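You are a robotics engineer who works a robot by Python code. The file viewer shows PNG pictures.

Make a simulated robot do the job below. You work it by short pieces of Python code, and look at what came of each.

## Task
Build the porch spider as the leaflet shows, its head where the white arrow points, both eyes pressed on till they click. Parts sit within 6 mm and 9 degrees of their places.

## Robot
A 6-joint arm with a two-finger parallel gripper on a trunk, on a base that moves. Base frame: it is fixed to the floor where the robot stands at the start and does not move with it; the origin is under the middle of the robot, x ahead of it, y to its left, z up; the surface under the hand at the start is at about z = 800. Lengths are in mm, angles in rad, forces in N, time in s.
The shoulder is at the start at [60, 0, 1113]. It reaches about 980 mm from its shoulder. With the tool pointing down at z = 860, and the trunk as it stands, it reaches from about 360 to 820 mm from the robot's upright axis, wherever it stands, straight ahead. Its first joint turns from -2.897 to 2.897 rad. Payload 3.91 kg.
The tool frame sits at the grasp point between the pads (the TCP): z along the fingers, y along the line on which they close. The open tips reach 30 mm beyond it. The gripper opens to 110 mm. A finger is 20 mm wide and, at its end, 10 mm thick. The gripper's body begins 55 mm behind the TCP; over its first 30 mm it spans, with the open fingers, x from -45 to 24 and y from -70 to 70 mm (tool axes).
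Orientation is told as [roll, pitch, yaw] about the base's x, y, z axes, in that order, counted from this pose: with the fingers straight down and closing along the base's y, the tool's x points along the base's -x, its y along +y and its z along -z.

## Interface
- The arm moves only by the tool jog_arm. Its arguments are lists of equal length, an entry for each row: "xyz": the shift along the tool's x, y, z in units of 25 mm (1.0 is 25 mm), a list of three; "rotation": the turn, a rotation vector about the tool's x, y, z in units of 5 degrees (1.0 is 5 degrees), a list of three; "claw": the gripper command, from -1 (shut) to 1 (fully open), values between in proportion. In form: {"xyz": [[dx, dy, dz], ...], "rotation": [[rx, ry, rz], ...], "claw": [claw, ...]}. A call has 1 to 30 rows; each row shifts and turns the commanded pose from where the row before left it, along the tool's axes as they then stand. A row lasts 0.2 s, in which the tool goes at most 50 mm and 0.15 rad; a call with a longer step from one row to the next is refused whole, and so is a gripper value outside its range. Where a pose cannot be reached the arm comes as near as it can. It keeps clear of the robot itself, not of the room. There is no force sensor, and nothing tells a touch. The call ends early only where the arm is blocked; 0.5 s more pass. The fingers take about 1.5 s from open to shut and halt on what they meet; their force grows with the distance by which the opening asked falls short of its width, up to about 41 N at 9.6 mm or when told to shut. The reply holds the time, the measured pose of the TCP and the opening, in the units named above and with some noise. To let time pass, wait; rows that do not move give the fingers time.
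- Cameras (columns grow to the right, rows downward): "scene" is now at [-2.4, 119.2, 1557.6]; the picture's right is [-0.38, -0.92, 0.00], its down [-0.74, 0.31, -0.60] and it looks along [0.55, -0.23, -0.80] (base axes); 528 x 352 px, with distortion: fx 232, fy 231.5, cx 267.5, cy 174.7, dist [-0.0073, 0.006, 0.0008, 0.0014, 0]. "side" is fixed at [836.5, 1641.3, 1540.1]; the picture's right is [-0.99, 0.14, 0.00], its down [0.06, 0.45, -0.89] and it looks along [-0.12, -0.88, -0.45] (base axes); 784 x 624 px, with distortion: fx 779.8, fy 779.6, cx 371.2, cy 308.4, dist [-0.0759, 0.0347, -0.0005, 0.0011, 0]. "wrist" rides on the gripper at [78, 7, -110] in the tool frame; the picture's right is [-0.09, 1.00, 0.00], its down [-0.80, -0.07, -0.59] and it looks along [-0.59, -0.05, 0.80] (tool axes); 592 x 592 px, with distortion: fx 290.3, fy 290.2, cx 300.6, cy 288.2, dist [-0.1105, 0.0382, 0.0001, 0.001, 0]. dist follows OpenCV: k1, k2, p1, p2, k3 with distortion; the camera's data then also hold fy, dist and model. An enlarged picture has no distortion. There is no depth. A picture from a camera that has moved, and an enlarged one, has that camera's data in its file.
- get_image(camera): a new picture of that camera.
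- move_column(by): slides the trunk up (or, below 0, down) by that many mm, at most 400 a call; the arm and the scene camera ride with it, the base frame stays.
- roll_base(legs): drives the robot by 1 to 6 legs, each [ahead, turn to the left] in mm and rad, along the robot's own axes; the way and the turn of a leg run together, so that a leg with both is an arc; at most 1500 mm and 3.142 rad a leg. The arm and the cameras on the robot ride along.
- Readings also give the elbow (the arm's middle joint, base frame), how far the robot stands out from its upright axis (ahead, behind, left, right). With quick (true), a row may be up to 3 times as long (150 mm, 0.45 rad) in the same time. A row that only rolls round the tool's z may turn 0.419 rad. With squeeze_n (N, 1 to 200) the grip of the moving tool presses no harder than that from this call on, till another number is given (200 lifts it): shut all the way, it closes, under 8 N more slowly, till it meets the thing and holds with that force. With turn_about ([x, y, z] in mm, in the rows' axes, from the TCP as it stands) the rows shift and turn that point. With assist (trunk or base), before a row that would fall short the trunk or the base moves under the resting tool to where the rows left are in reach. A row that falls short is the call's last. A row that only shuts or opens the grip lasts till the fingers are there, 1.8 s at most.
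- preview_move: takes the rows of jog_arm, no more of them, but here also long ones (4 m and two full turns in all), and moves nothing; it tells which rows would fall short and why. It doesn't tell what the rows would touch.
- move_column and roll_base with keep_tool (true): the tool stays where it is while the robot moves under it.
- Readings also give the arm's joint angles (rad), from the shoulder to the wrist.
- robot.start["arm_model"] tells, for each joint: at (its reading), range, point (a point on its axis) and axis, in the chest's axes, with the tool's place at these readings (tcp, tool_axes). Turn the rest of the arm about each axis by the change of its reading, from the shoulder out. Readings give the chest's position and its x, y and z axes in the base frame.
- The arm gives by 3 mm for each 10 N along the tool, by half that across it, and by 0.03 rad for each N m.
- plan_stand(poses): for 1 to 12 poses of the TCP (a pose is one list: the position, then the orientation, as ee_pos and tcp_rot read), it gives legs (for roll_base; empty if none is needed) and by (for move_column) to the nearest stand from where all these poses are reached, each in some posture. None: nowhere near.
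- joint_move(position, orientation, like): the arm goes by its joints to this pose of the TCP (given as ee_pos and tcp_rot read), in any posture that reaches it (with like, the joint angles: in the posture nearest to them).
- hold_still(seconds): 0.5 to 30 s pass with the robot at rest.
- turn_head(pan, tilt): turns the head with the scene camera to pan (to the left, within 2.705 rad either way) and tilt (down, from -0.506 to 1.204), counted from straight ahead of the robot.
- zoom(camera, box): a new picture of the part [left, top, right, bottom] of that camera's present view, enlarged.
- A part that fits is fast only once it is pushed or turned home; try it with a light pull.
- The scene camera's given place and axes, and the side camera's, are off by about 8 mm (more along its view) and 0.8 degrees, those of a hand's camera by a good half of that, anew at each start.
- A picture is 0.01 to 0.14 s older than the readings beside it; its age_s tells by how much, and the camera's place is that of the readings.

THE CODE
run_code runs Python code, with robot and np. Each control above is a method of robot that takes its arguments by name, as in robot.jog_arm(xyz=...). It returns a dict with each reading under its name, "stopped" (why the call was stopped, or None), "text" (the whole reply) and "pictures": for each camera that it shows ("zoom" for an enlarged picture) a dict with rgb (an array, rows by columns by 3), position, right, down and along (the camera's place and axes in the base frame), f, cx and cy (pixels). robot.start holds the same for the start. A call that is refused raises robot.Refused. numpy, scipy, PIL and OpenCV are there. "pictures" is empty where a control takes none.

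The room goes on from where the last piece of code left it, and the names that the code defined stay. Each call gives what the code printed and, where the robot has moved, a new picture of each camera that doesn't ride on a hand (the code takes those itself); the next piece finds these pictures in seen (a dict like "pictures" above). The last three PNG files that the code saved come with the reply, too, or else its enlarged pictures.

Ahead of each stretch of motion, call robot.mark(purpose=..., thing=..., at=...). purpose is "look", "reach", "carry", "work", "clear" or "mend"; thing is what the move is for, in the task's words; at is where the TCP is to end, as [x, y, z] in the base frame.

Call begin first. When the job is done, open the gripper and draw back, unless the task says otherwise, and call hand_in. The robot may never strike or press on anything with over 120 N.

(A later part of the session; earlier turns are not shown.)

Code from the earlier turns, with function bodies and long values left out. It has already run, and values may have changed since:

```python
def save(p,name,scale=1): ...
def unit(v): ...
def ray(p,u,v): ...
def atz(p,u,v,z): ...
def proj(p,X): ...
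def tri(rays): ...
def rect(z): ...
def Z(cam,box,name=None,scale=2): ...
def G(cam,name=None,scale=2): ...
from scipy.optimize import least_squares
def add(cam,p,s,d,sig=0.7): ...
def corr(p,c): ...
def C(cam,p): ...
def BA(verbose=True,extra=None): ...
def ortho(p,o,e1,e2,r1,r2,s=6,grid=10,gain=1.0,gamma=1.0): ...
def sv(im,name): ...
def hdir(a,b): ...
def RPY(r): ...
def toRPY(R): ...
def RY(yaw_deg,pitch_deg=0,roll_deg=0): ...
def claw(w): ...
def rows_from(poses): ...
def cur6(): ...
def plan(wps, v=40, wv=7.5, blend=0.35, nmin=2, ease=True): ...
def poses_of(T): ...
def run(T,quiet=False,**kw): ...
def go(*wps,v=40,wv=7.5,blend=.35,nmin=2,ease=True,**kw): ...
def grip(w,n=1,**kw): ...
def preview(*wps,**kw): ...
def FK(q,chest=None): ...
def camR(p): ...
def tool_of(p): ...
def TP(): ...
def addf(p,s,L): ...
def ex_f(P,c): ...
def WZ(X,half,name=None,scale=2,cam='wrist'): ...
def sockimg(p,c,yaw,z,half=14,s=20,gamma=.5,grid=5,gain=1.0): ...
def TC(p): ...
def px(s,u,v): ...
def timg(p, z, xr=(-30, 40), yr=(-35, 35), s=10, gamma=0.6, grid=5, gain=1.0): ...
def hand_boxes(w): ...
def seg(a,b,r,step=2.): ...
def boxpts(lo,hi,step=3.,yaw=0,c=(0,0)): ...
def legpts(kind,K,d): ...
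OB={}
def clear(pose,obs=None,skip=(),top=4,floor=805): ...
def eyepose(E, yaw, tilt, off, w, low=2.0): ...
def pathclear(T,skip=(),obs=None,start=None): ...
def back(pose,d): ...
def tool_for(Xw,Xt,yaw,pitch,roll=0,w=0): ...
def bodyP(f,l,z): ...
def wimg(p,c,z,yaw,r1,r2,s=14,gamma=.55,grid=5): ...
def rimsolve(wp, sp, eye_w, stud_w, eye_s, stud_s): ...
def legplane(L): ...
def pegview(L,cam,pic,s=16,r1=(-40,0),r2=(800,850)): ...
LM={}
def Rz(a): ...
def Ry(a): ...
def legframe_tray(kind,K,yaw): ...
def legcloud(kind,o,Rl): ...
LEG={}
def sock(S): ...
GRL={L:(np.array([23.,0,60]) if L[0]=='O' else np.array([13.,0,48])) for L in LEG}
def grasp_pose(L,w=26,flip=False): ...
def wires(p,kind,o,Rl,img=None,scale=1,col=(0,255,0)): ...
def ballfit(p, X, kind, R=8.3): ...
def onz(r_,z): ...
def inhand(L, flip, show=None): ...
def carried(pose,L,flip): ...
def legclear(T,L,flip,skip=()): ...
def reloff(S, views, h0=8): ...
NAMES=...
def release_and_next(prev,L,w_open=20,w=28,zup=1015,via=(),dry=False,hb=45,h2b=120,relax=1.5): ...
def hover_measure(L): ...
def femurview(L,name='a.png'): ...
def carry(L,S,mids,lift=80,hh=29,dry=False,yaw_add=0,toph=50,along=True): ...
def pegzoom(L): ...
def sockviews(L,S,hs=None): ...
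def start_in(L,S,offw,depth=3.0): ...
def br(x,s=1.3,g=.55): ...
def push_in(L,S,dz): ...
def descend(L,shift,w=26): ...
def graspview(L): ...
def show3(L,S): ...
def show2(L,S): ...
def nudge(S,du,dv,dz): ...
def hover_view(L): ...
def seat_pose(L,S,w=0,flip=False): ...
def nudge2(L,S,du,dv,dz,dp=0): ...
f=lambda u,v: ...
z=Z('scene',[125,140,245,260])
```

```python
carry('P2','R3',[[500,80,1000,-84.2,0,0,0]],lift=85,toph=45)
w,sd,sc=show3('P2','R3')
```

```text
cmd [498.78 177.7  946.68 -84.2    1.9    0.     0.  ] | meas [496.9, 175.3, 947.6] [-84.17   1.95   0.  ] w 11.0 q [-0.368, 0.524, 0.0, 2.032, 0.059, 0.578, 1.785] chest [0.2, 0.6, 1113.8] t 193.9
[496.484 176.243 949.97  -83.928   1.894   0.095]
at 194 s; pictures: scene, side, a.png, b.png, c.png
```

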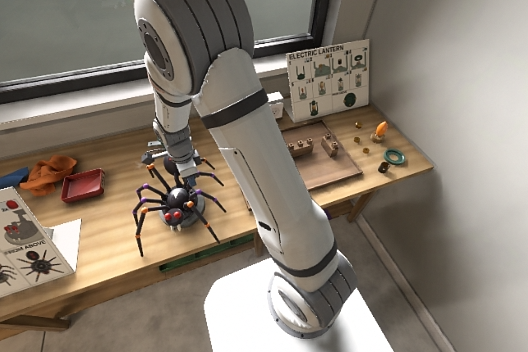

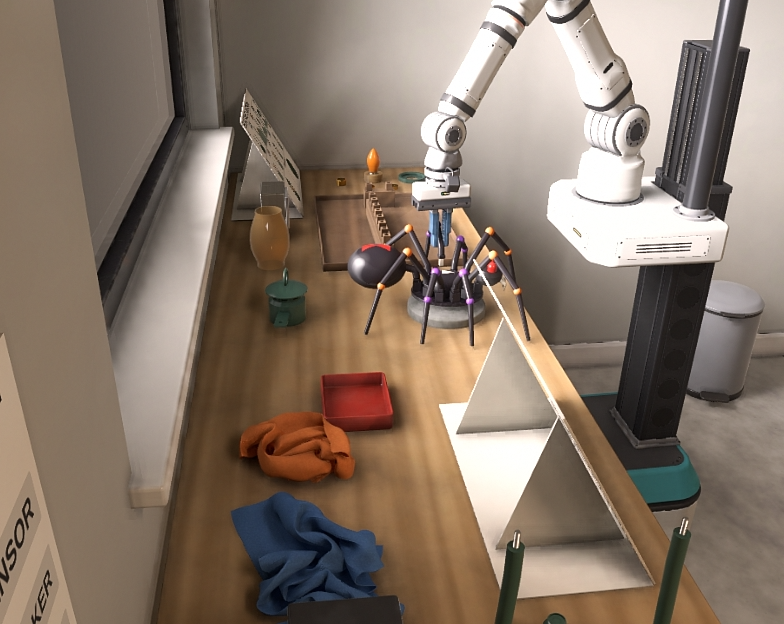

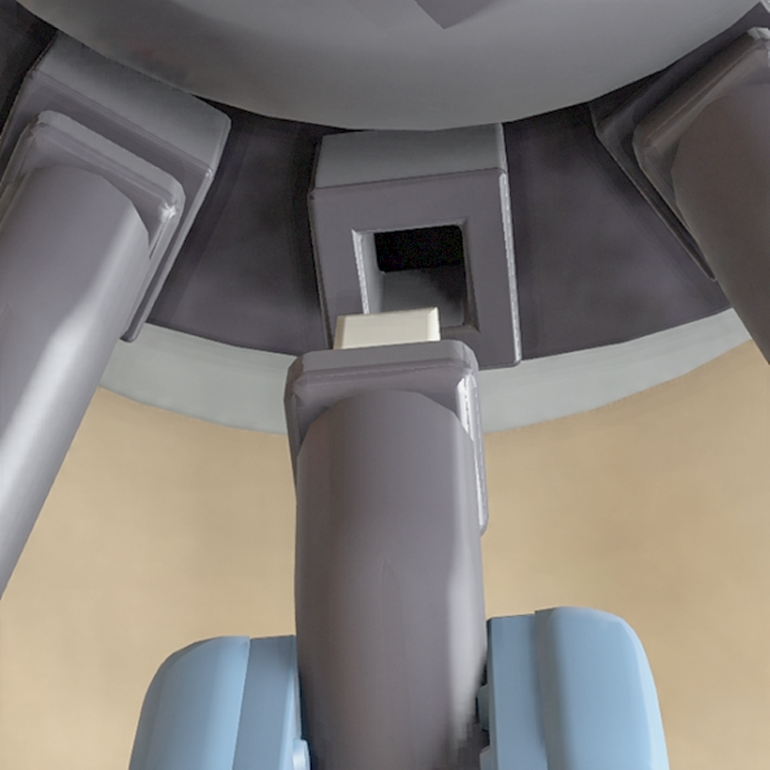

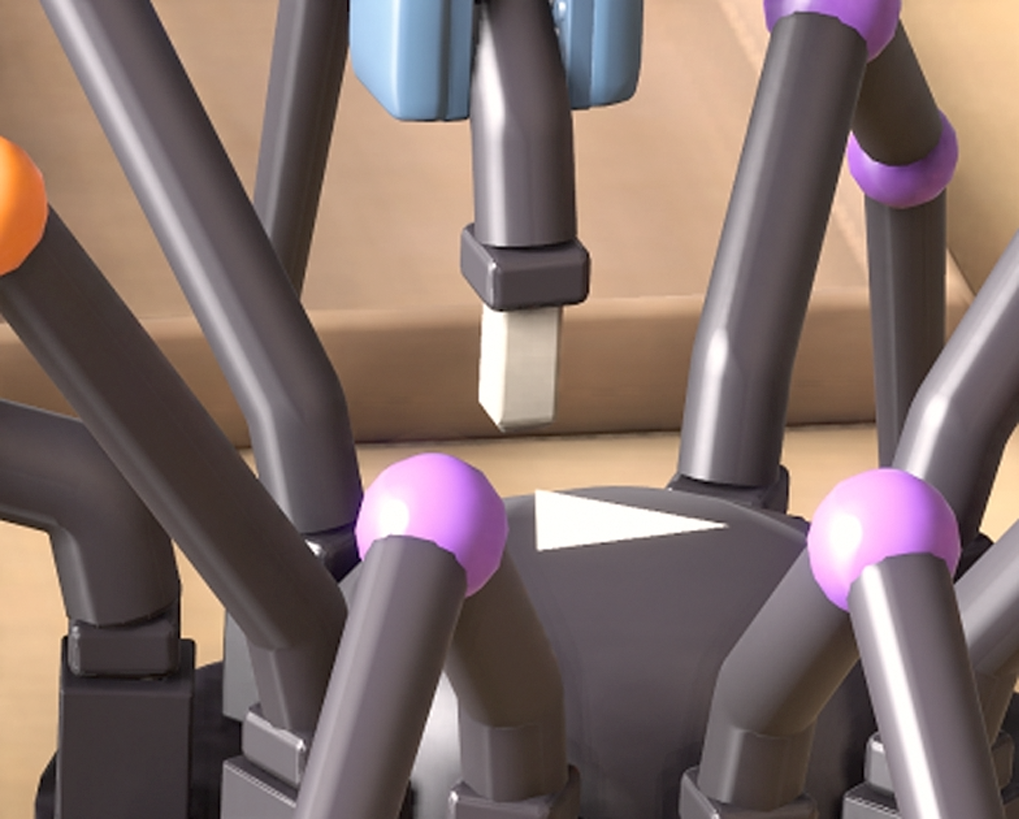

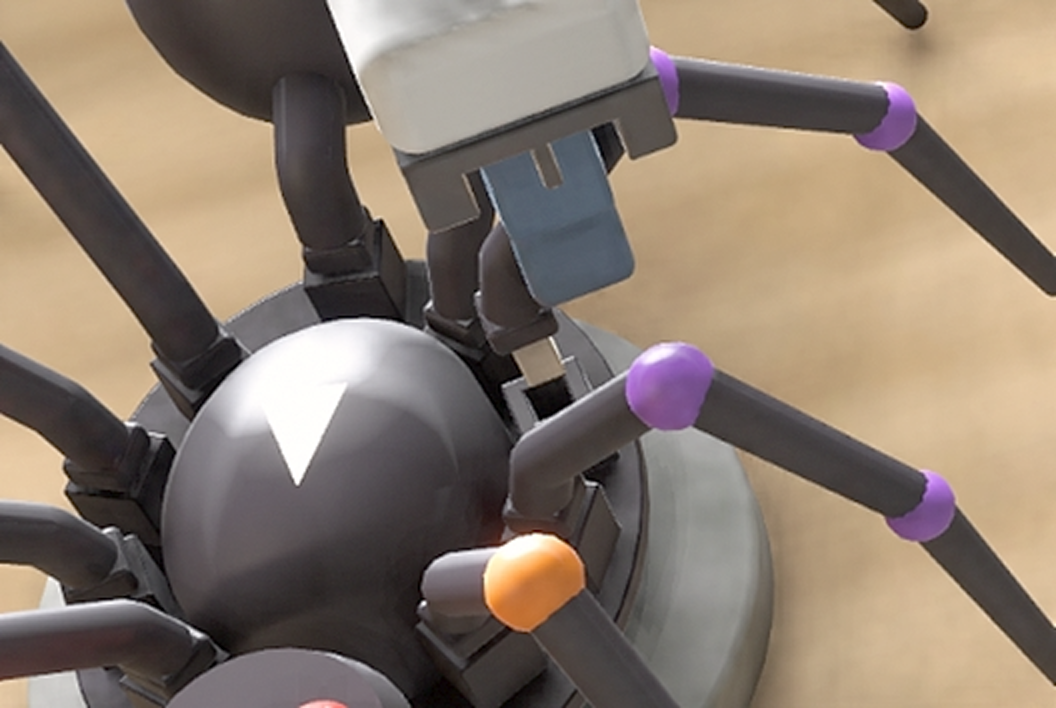

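```python
off,offw=reloff('R3',[
 ('wrist',w,1.3,{(-1,-1,4.9):(352,231),(-1,1,4.9):(468,218),(1,1,4.9):(479,332),(-1,-1,8.2):(310,193),(-1,1,8.2):(503,171),(1,1,8.2):(519,363)},{(-1,-1,4):(338,316),(-1,1,4):(437,308)}),
 ('scene',sc,2,{(-1,1,8.2):(503,386),(1,1,8.2):(575,357)},{(-1,-1,4):(530,386),(1,-1,4):(564,373)})])
print(off,offw)
```

```text
wrist socket px shift [6.  3.6] spread mm [0.11 0.2 ]
scene socket px shift [ 1.2 -0.4] spread mm [0.17 0.04]
res mm [-0.07  0.    0.02 -0.1  -0.27  0.15  0.35 -0.24]
[ 1.657 -1.95  15.481] [-1.773 -1.846 15.481]
at 194 s; pictures: none, as the robot has not moved
```

```python
start_in('P2','R3',offw*[.8,.8,1]-[0,0,0.8],depth=0.3)
w,sd,sc=sockviews('P2','R3'); sv(np.hstack([br(w),br(sc,2.2,.7)[:770,200:950]]),'a.png'); print(TP())
```

```text
cmd [500.2  179.17 933.2  -84.2    1.9    0.     0.  ] | meas [498.9, 178.2, 933.9] [-84.17   1.95   0.  ] w 11.0 q [-0.372, 0.557, 0.0, 2.026, 0.063, 0.55, 1.787] chest [0.3, 0.7, 1113.8] t 195.2
[498.162 178.09  934.471 -84.075   1.819   0.072]
at 195 s; pictures: scene, side, a.png
```

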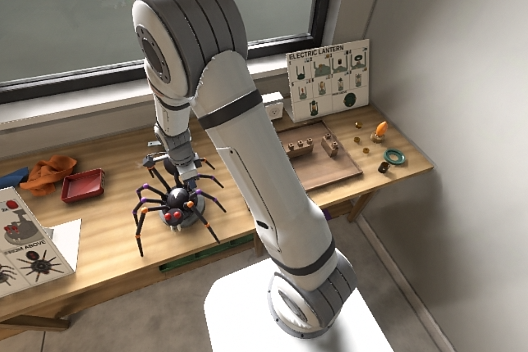

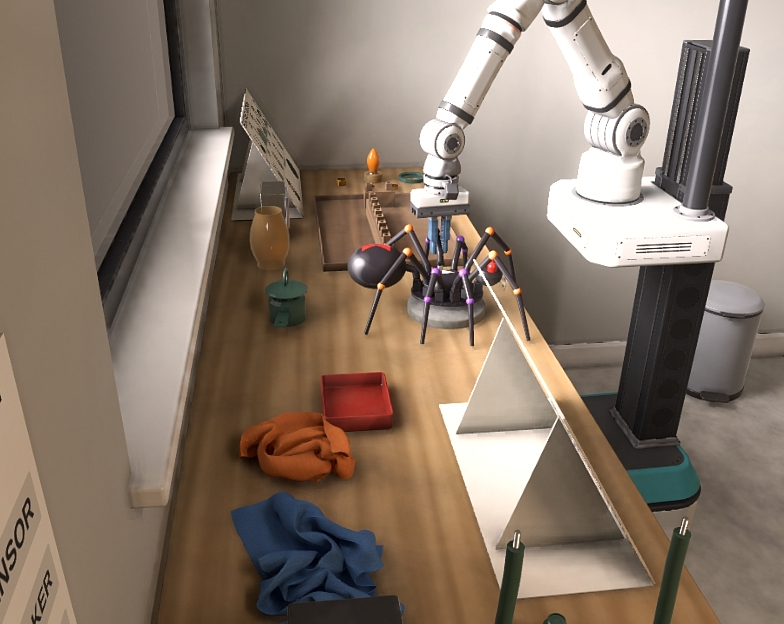

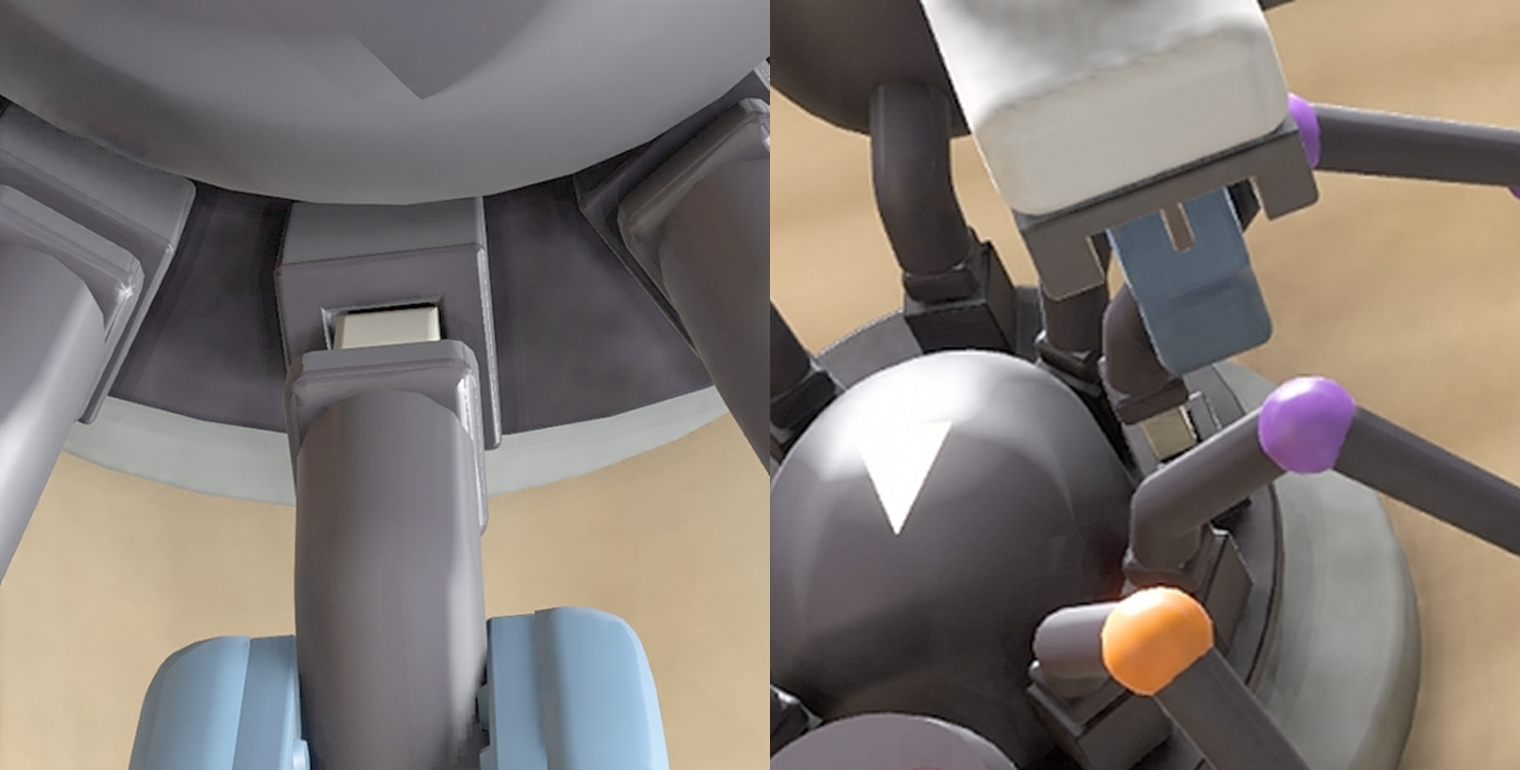

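```python
nudge2('P2','R3',0.15,-0.3,5)
w,sd,sc=sockviews('P2','R3'); sv(np.hstack([br(w),br(sc,2.2,.7)[:770,200:950]]),'a.png'); print(TP())
```

```text
cmd [499.92 179.   928.2  -84.2    1.9    0.     0.  ] | meas [500.0, 178.8, 930.0] [-84.     1.95   0.  ] w 11.0 q [-0.372, 0.567, 0.0, 2.026, 0.063, 0.539, 1.785] chest [0.3, 0.7, 1113.8] t 196.1
[498.157 177.989 929.17  -83.965   1.832  -0.057]
at 196 s; pictures: scene, side, a.png
```

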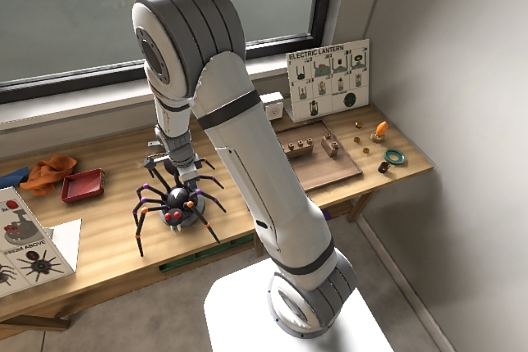

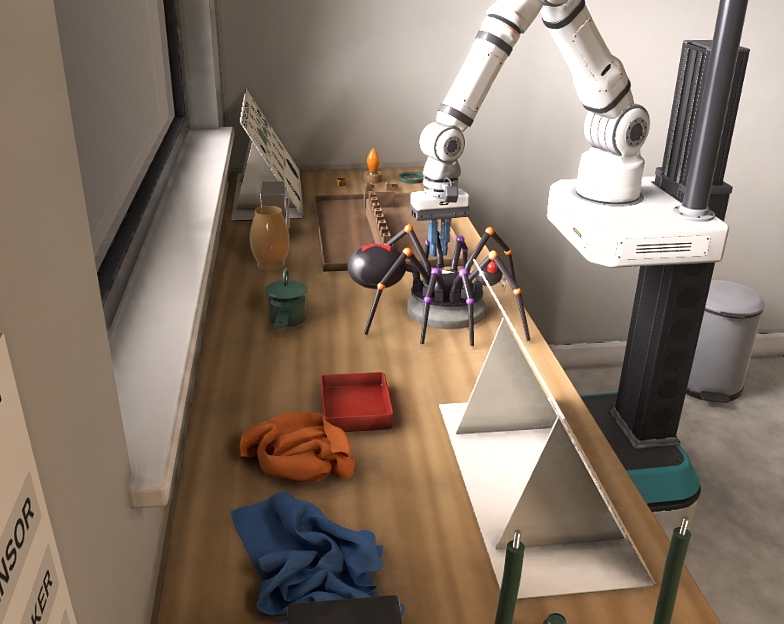

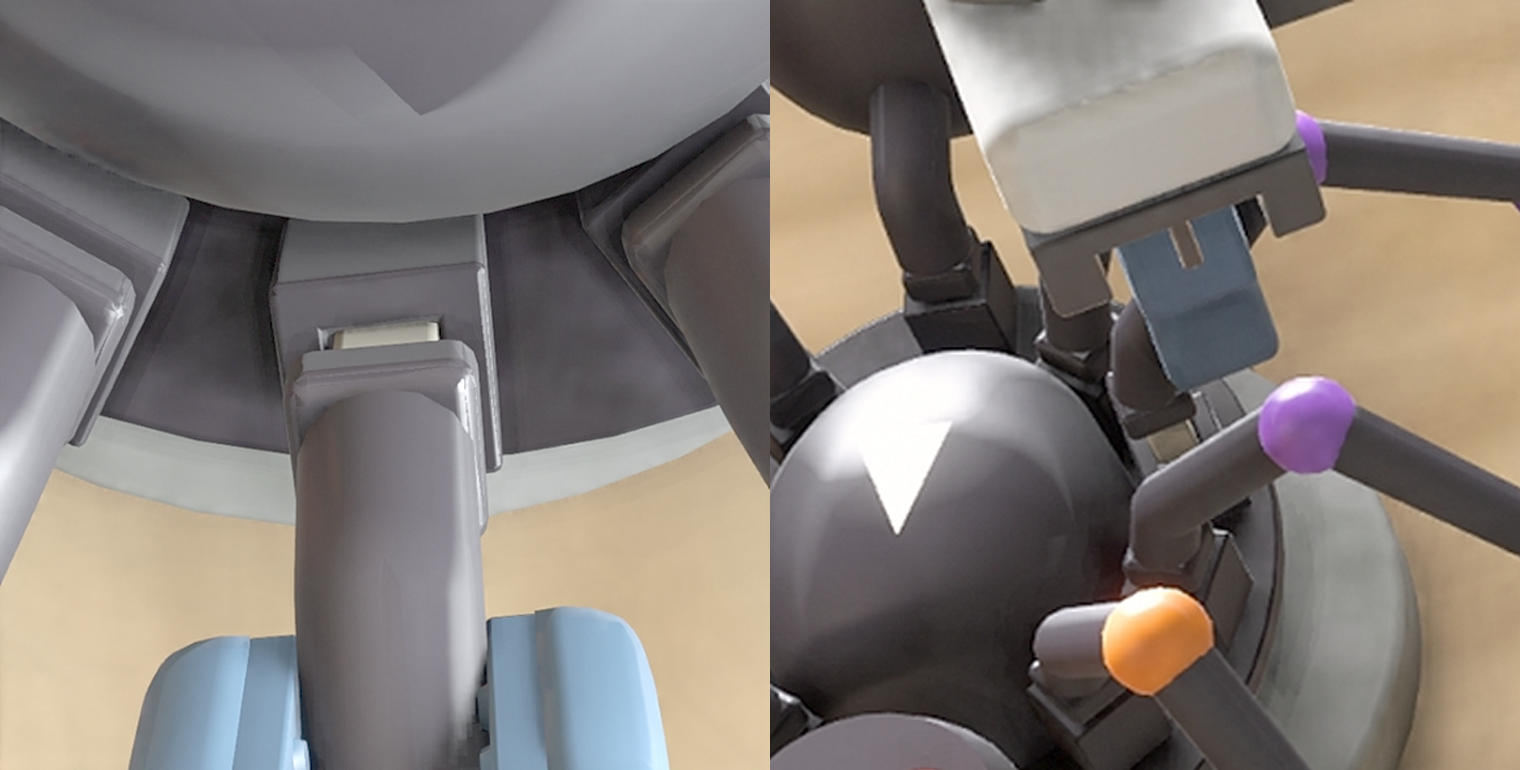

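```python
t=cur6(); t[0]-=0.5; t[2]-=13.5
go(t,v=5)
w,sd,sc=sockviews('P2','R3')
sv(np.hstack([br(w,1.1),br(sd,1.3,.6)[100:751,200:850],br(sc,2,.6)[:651,250:800]]),'a.png')
So,Sa=sock('R3'); OB['mR3']=legcloud('P',So+[0,0,1],Rz(Sa)); print(TP())
```

```text
cmd [499.42 179.   914.7  -84.2    1.9    0.     0.  ] | meas [498.4, 177.7, 917.8] [-84.17   1.95   0.17] w 11.0 q [-0.374, 0.59, 0.0, 2.032, 0.066, 0.508, 1.782] chest [-0.0, 0.4, 1113.9] t 197.3
[497.029 179.409 916.528 -83.994   1.758   0.254]
at 197 s; pictures: scene, side, a.png
```

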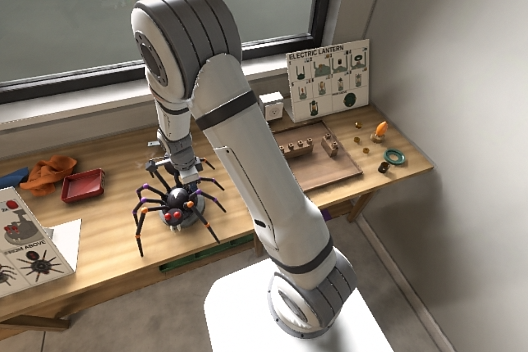

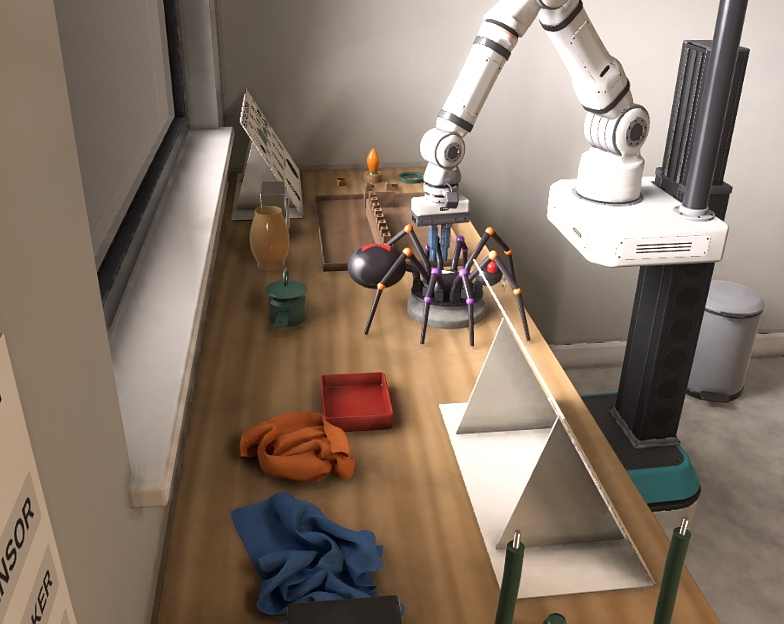

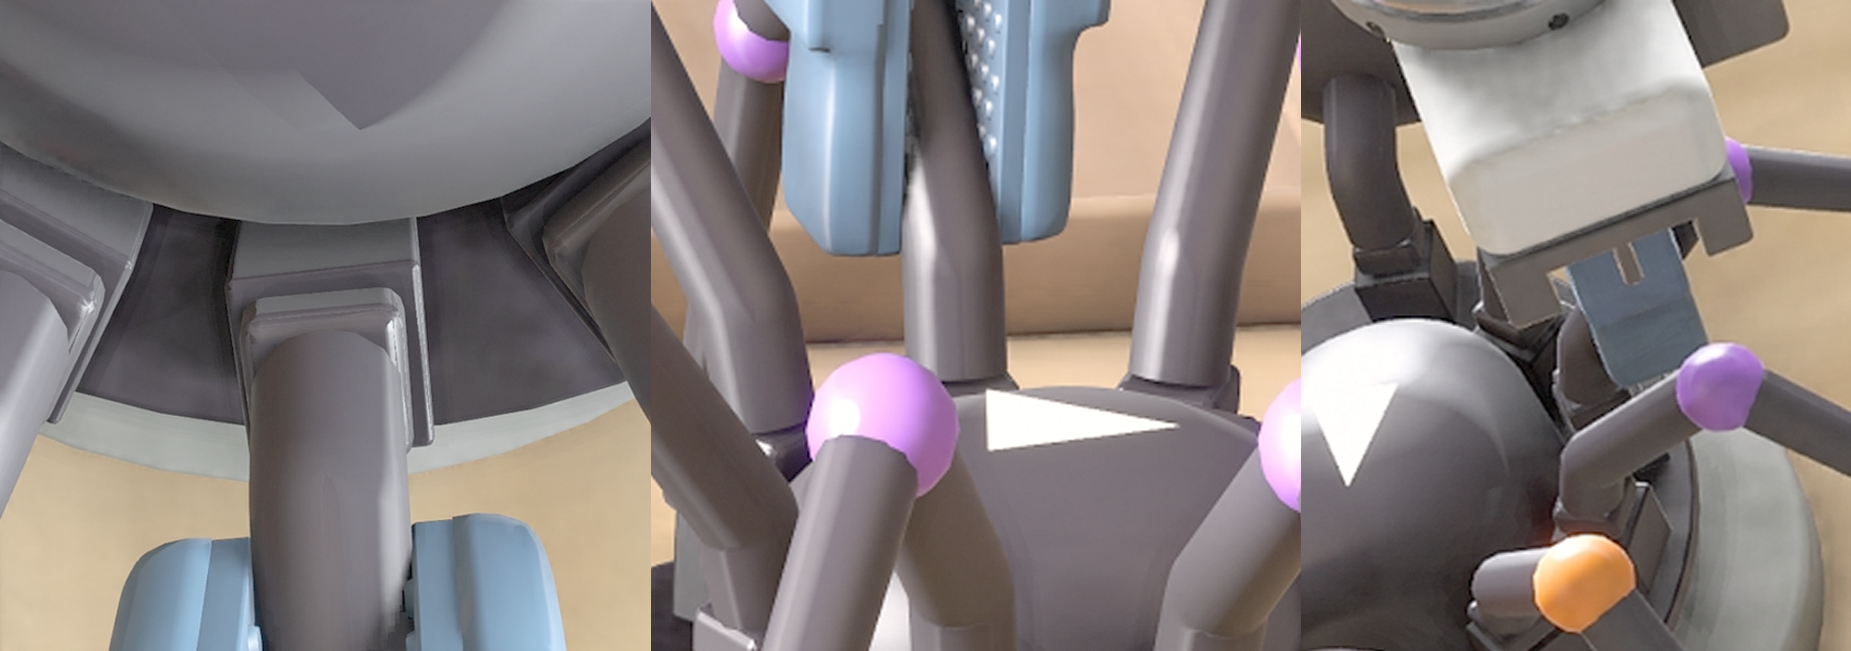

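```python
t=cur6(); t[2]+=1.5; t2=t.copy(); t2[6]=19
a=t2.copy(); a[2]=1035
e=np.array([470,20,1090,-84.2,0,0,110.])
robot.mark(purpose='clear',thing=NAMES['P2'],at=e[:3].tolist())
run([t,t2],quiet=True)
T=plan([a,e],v=36,wv=8); 
T[T[:,2]<1010,6]=19
print(pathclear(T))
run(T)
z1=Z('scene',[120,135,245,265]); z2=Z('side',[340,200,560,360])
sv(br(z1,2,.8),'a.png'); sv(br(z2,1.3,.8),'b.png')
```

```text
[(1.6, 'mR3', 'tip-'), (5.7, 'mR4', 'tip+'), (8.4, 'mR2', 'tip-'), (26.0, 'dome', 'tip+'), (36.5, 'mR1', 'body'), (65.4, 'abd', 'tip+')]
cmd [ 470.    20.  1090.   -84.2    0.     0.   110. ] | meas [467.5, 18.9, 1090.5] [-84.05   0.    -0.17] w 110.0 q [-0.045, 0.157, 0.0, 2.105, 0.002, 0.883, 1.511] chest [0.2, 0.5, 1113.8] t 200.5
at 200 s; pictures: scene, side, a.png, b.png
```

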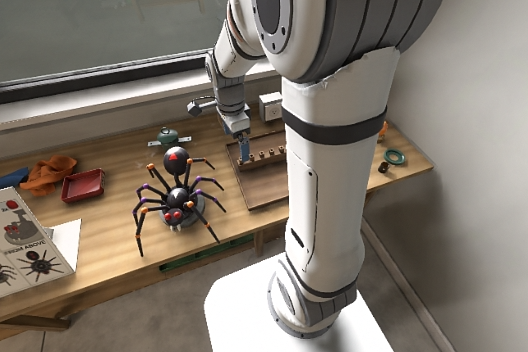

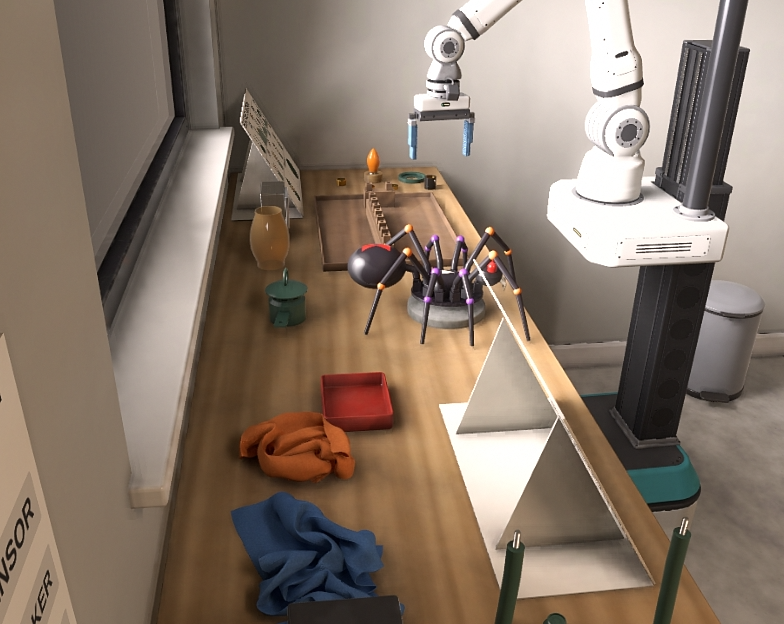

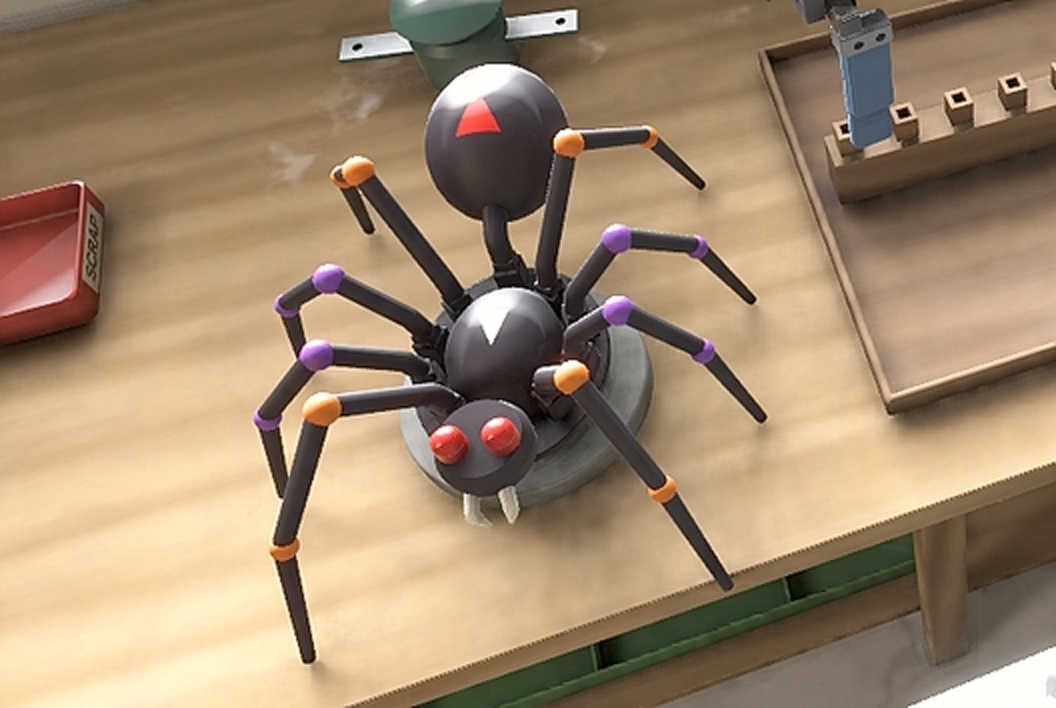

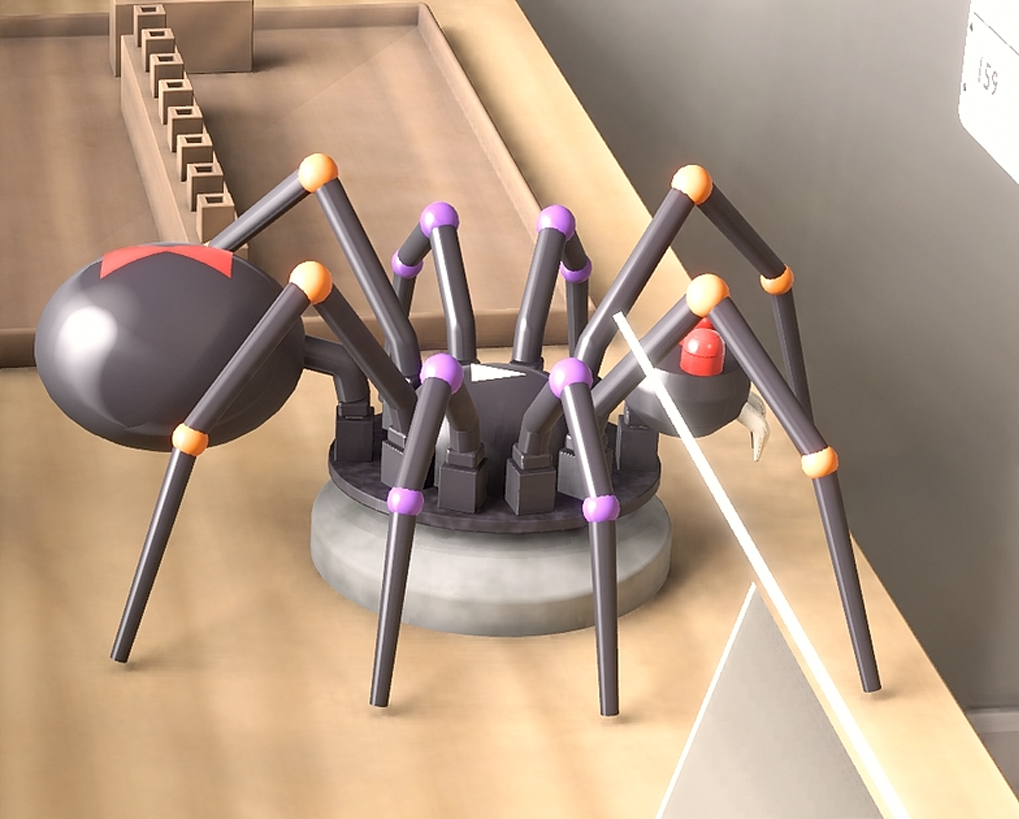

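```python
p1=C('scene',z1); p2=C('side',z2)
K={'L1':((322,408),(708,295)),'L2':((316,354),(571,378)),'L3':((328,278),(441,373)),'L4':((358,171),(311,282)),
   'R1':((571,376),(692,185)),'R2':((617,310),(556,221)),'R3':((616,238),(440,219)),'R4':((568,143),(317,172))}
for S,(a_,b_) in K.items():
    u1=np.array(px(2,*a_)); u2=np.array(px(1.3,*b_))
    s=least_squares(lambda X:np.r_[proj(p1,X)[0]-u1,proj(p2,X)[0]-u2],[490,240,930]).x
    So,Sa=sock(S); print(S,(Rz(Sa).T@(s-So)).round(1))
z3=Z('scene',[0,180,90,300]); z4=Z('side',[455,245,520,305])
sv(np.hstack([br(z3,1.6)[:563],br(z4,1.0,.7)[:563]]),'a.png')
st=robot.start.get('pictures',{})
if 'side' in st: sv(np.hstack([st['side']['rgb'],G('side')['rgb']]),'b.png')
```

```text
L1 [55.5 -0.6 88.5]
L2 [41.7 -0.6 59.1]
L3 [41.8 -0.9 59.3]
L4 [55.9 -0.8 88.7]
R1 [58.5  0.6 86.4]
R2 [40.5  0.4 59.6]
R3 [40.5  0.7 59.2]
R4 [55.9  1.4 88.8]
at 200 s; pictures: a.png, b.png
```

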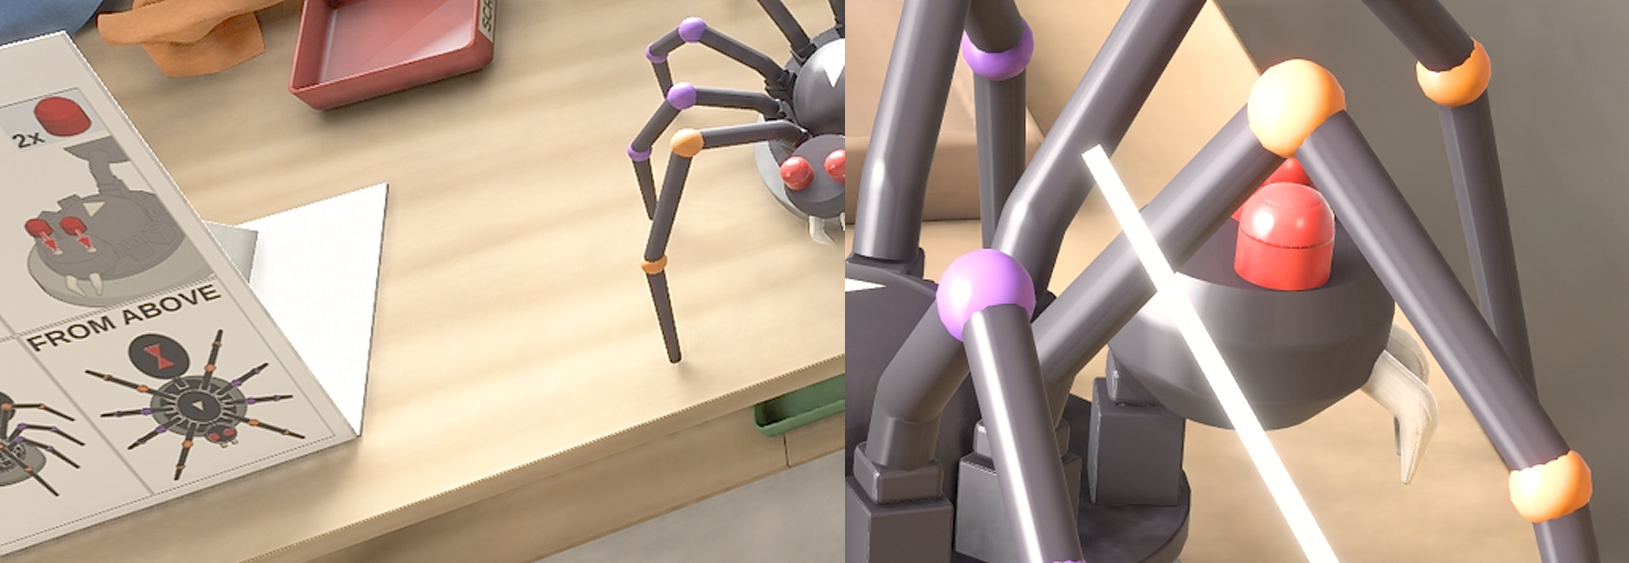

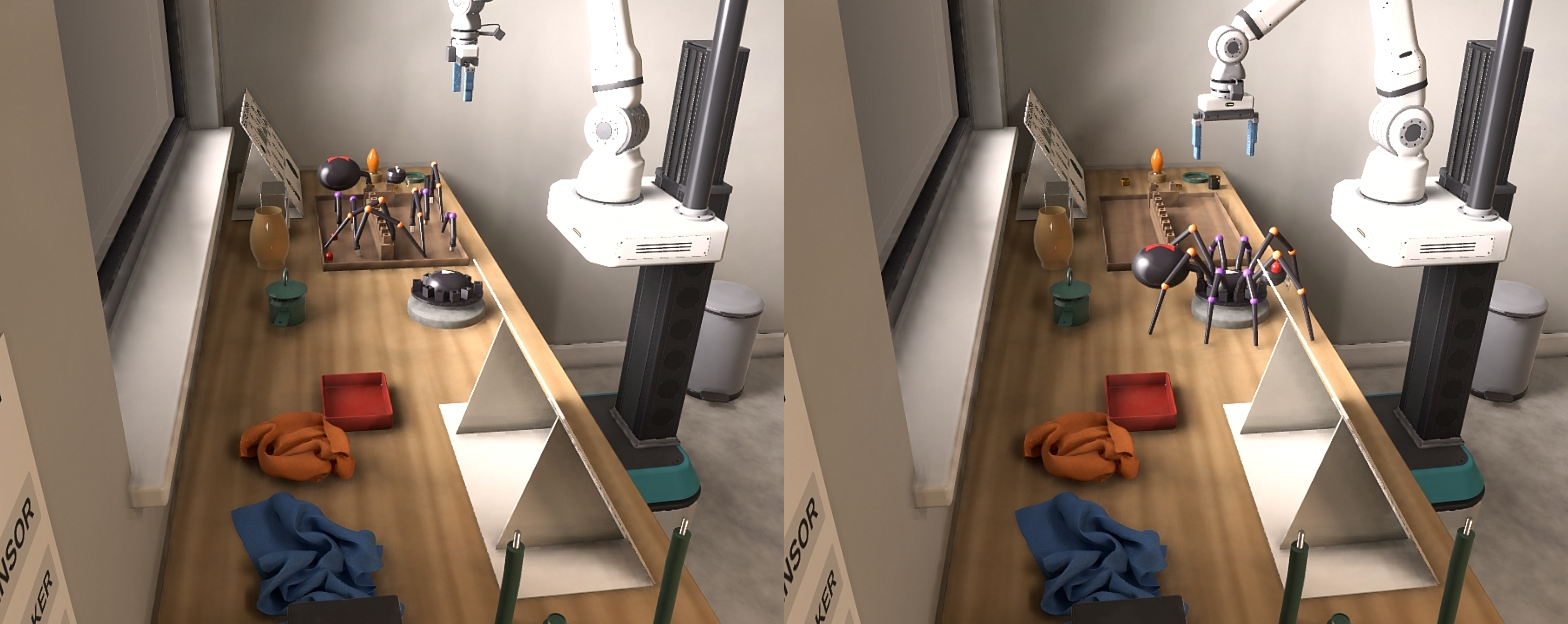

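```python
print(LM['O'])
za=Z('scene',[175,185,235,250]); zb=Z('side',[465,215,545,345])
def ov(cam,pic,s,Ss):
    im=br(pic,s,.8).copy(); p=C(cam,pic)
    import cv2
    for S in Ss:
        So,Sa=sock(S)
        for k,v in LM['O'].items():
            v=np.asarray(v,float)
            if v.shape==(3,):
                u=(proj(p,So+[0,0,1]+Rz(Sa)@v)[0]+.5)*s-.5; cv2.circle(im,(int(u[0]),int(u[1])),4,(0,255,0),-1)
    return im
sv(ov('scene',za,2,['R1']),'a.png'); sv(ov('side',zb,1.3,['R1','L1']),'b.png')
```

```text
{'tip': array([  0.004,   0.   , -18.888]), 'col': array([0., 0., 0.]), 'bend': array([ 4.582,  0.   , 19.921]), 'knee': array([52.883,  0.   , 87.436]), 'ank': array([114.061,   0.   ,  31.528]), 'foot': array([150.551,   0.   , -60.638])}
at 200 s; pictures: a.png, b.png
```

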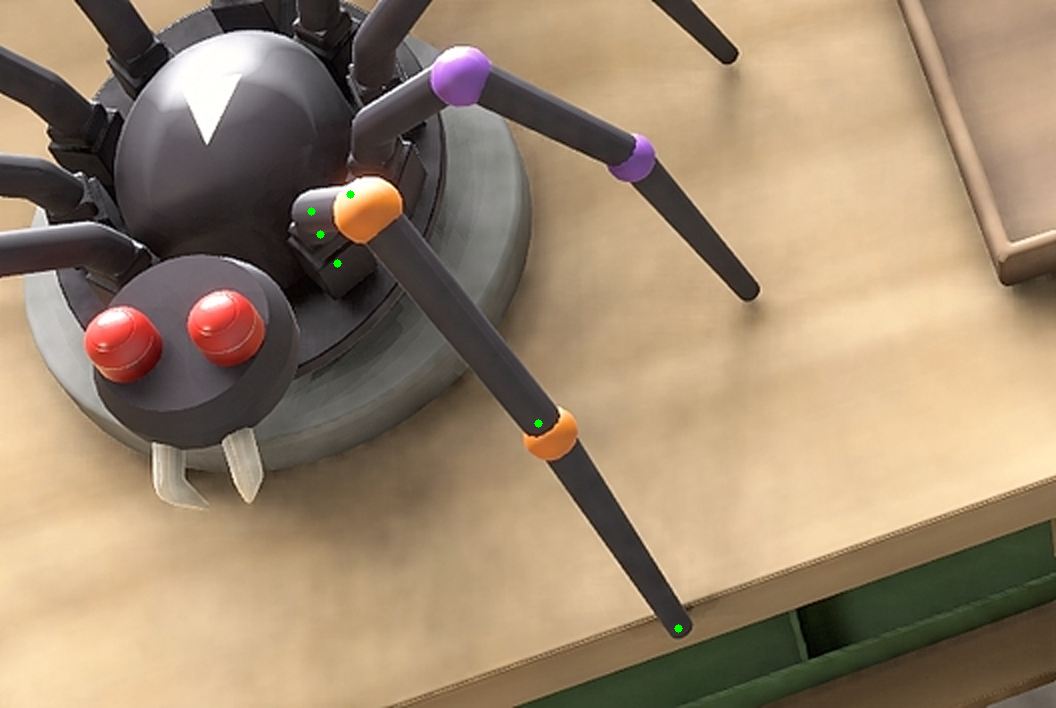

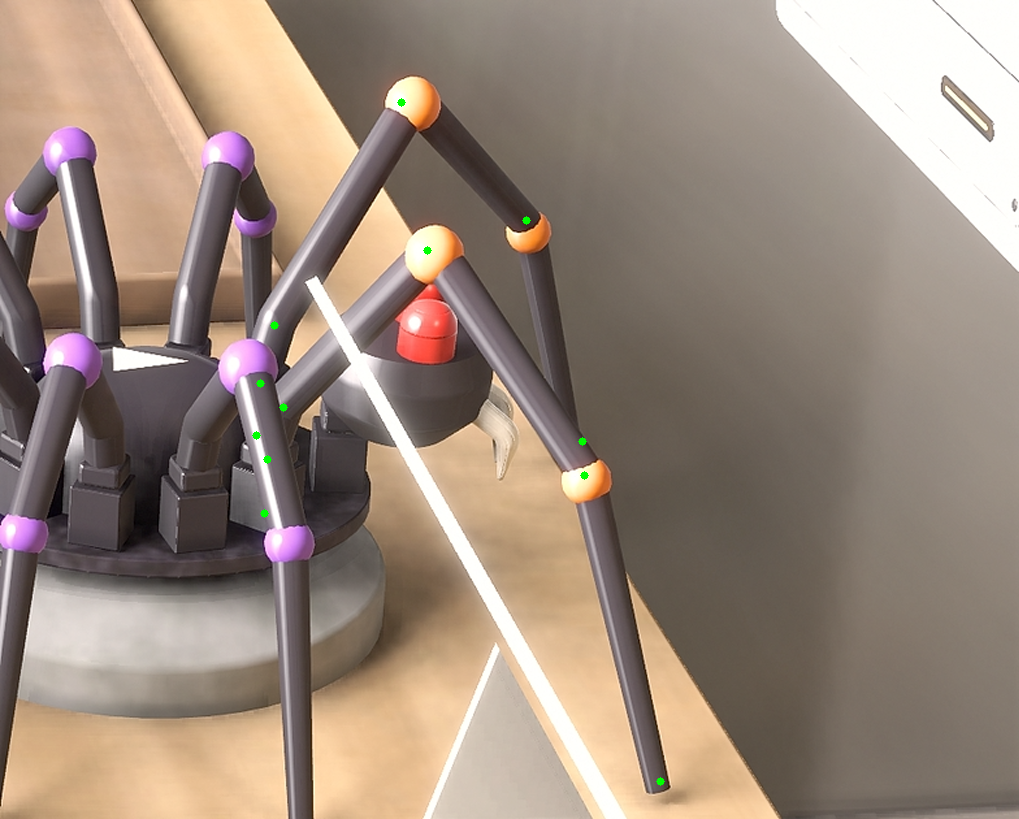

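```python
def T3(pa,sa,a_,pb,sb,b_):
    u1=np.array(px(sa,*a_)); u2=np.array(px(sb,*b_))
    s=least_squares(lambda X:np.r_[proj(pa,X)[0]-u1,proj(pb,X)[0]-u2],[490,240,830]); return s.x,np.abs(s.fun).max()
for S,a_,b_ in (('L1',(308,657),(873,688)),('L4',(371,230),(119,657))):
    X,r=T3(p1,2,a_,p2,1.3,b_); So,Sa=sock(S); print(S,'foot',X.round(1),(Rz(Sa).T@(X-So)).round(1),r)
for S,a_,b_ in (('L1',(285,548),(819,461)),('L4',(340,178),(190,439)),('R1',(662,488),(776,280))):
    X,r=T3(p1,2,a_,p2,1.3,b_); So,Sa=sock(S); print(S,'ankle',X.round(1),(Rz(Sa).T@(X-So)).round(1),r)
zc=Z('scene',[178,195,200,215]); zd=Z('side',[490,315,545,355]); ze=Z('side',[445,250,490,290])
sv(br(zc,1.8,.6),'a.png'); sv(np.hstack([br(zd,1,.9)[:560],br(ze,1,.6)[:560]]),'b.png')
```

```text
L1 foot [362.7 392.8 806.2] [150.8  -1.7 -61. ] 0.959104726043563
L4 foot [669.5 326.7 806.2] [150.2  -2.4 -61. ] 0.37436726506906837
L1 ankle [385.3 364.9 898.8] [114.9  -0.5  31.6] 0.6887507958667811
L4 ankle [638.2 314.2 900. ] [116.5   0.1  32.8] 1.0629179219274505
R1 ankle [345.2 169.3 894.3] [115.7   1.1  27.1] 0.4603045570632105
at 200 s; pictures: a.png, b.png
```

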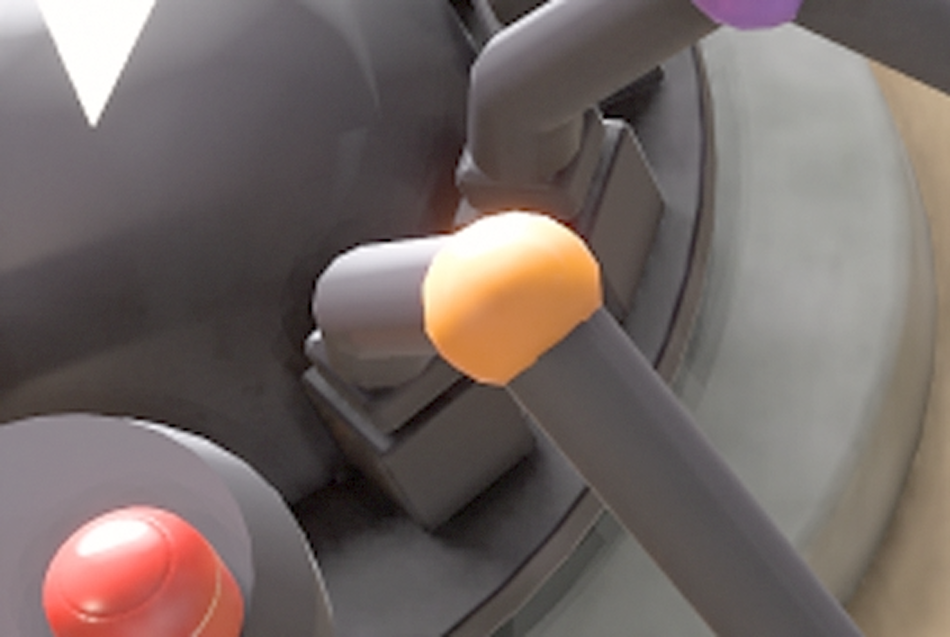

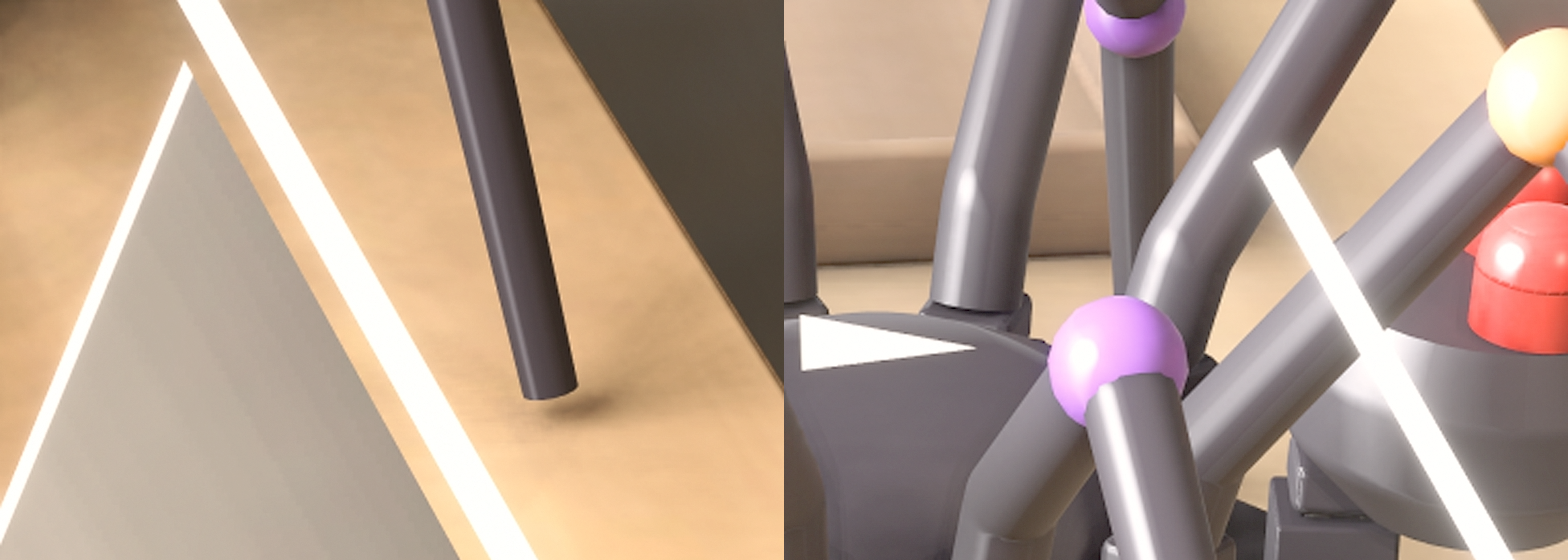

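```python
for L in ('O1','O3','P1'):
    o,Rl=legframe_tray(L[0],LEG[L]['K'],LEG[L]['yaw']); print(L,'foot on tray',(o+Rl@LM[L[0]]['foot']).round(1),'peg tip',(o+Rl@LM[L[0]]['tip']).round(1))
print(LM['P'])
st=robot.start['pictures']['side']['rgb']
import cv2
sv(cv2.resize(st[215:275,315:465],None,fx=8,fy=8,interpolation=cv2.INTER_CUBIC),'a.png')
zf=Z('side',[355,315,490,355]); sv(br(zf,1.6,.9),'b.png')
zg=Z('scene',[205,228,229,250]); sv(br(zg,1.6,.8),'c.png')
```

```text
O1 foot on tray [483.7 -13.2 811.3] peg tip [636.1 -47.8 808.3]
O3 foot on tray [485.6 -23.  811.3] peg tip [ 484.6 -179.2  808.3]
P1 foot on tray [ 408.8 -170.   810.1] peg tip [411.5 -53.  808.5]
{'tip': array([  0.009,   0.   , -19.019]), 'col': array([0., 0., 0.]), 'bend': array([ 2.661,  0.   , 21.007]), 'knee': array([35.579,  0.   , 58.844]), 'ank': array([81.63 ,  0.   , 22.199]), 'foot': array([110.091,   0.   , -58.687])}
at 200 s; pictures: a.png, b.png, c.png
```

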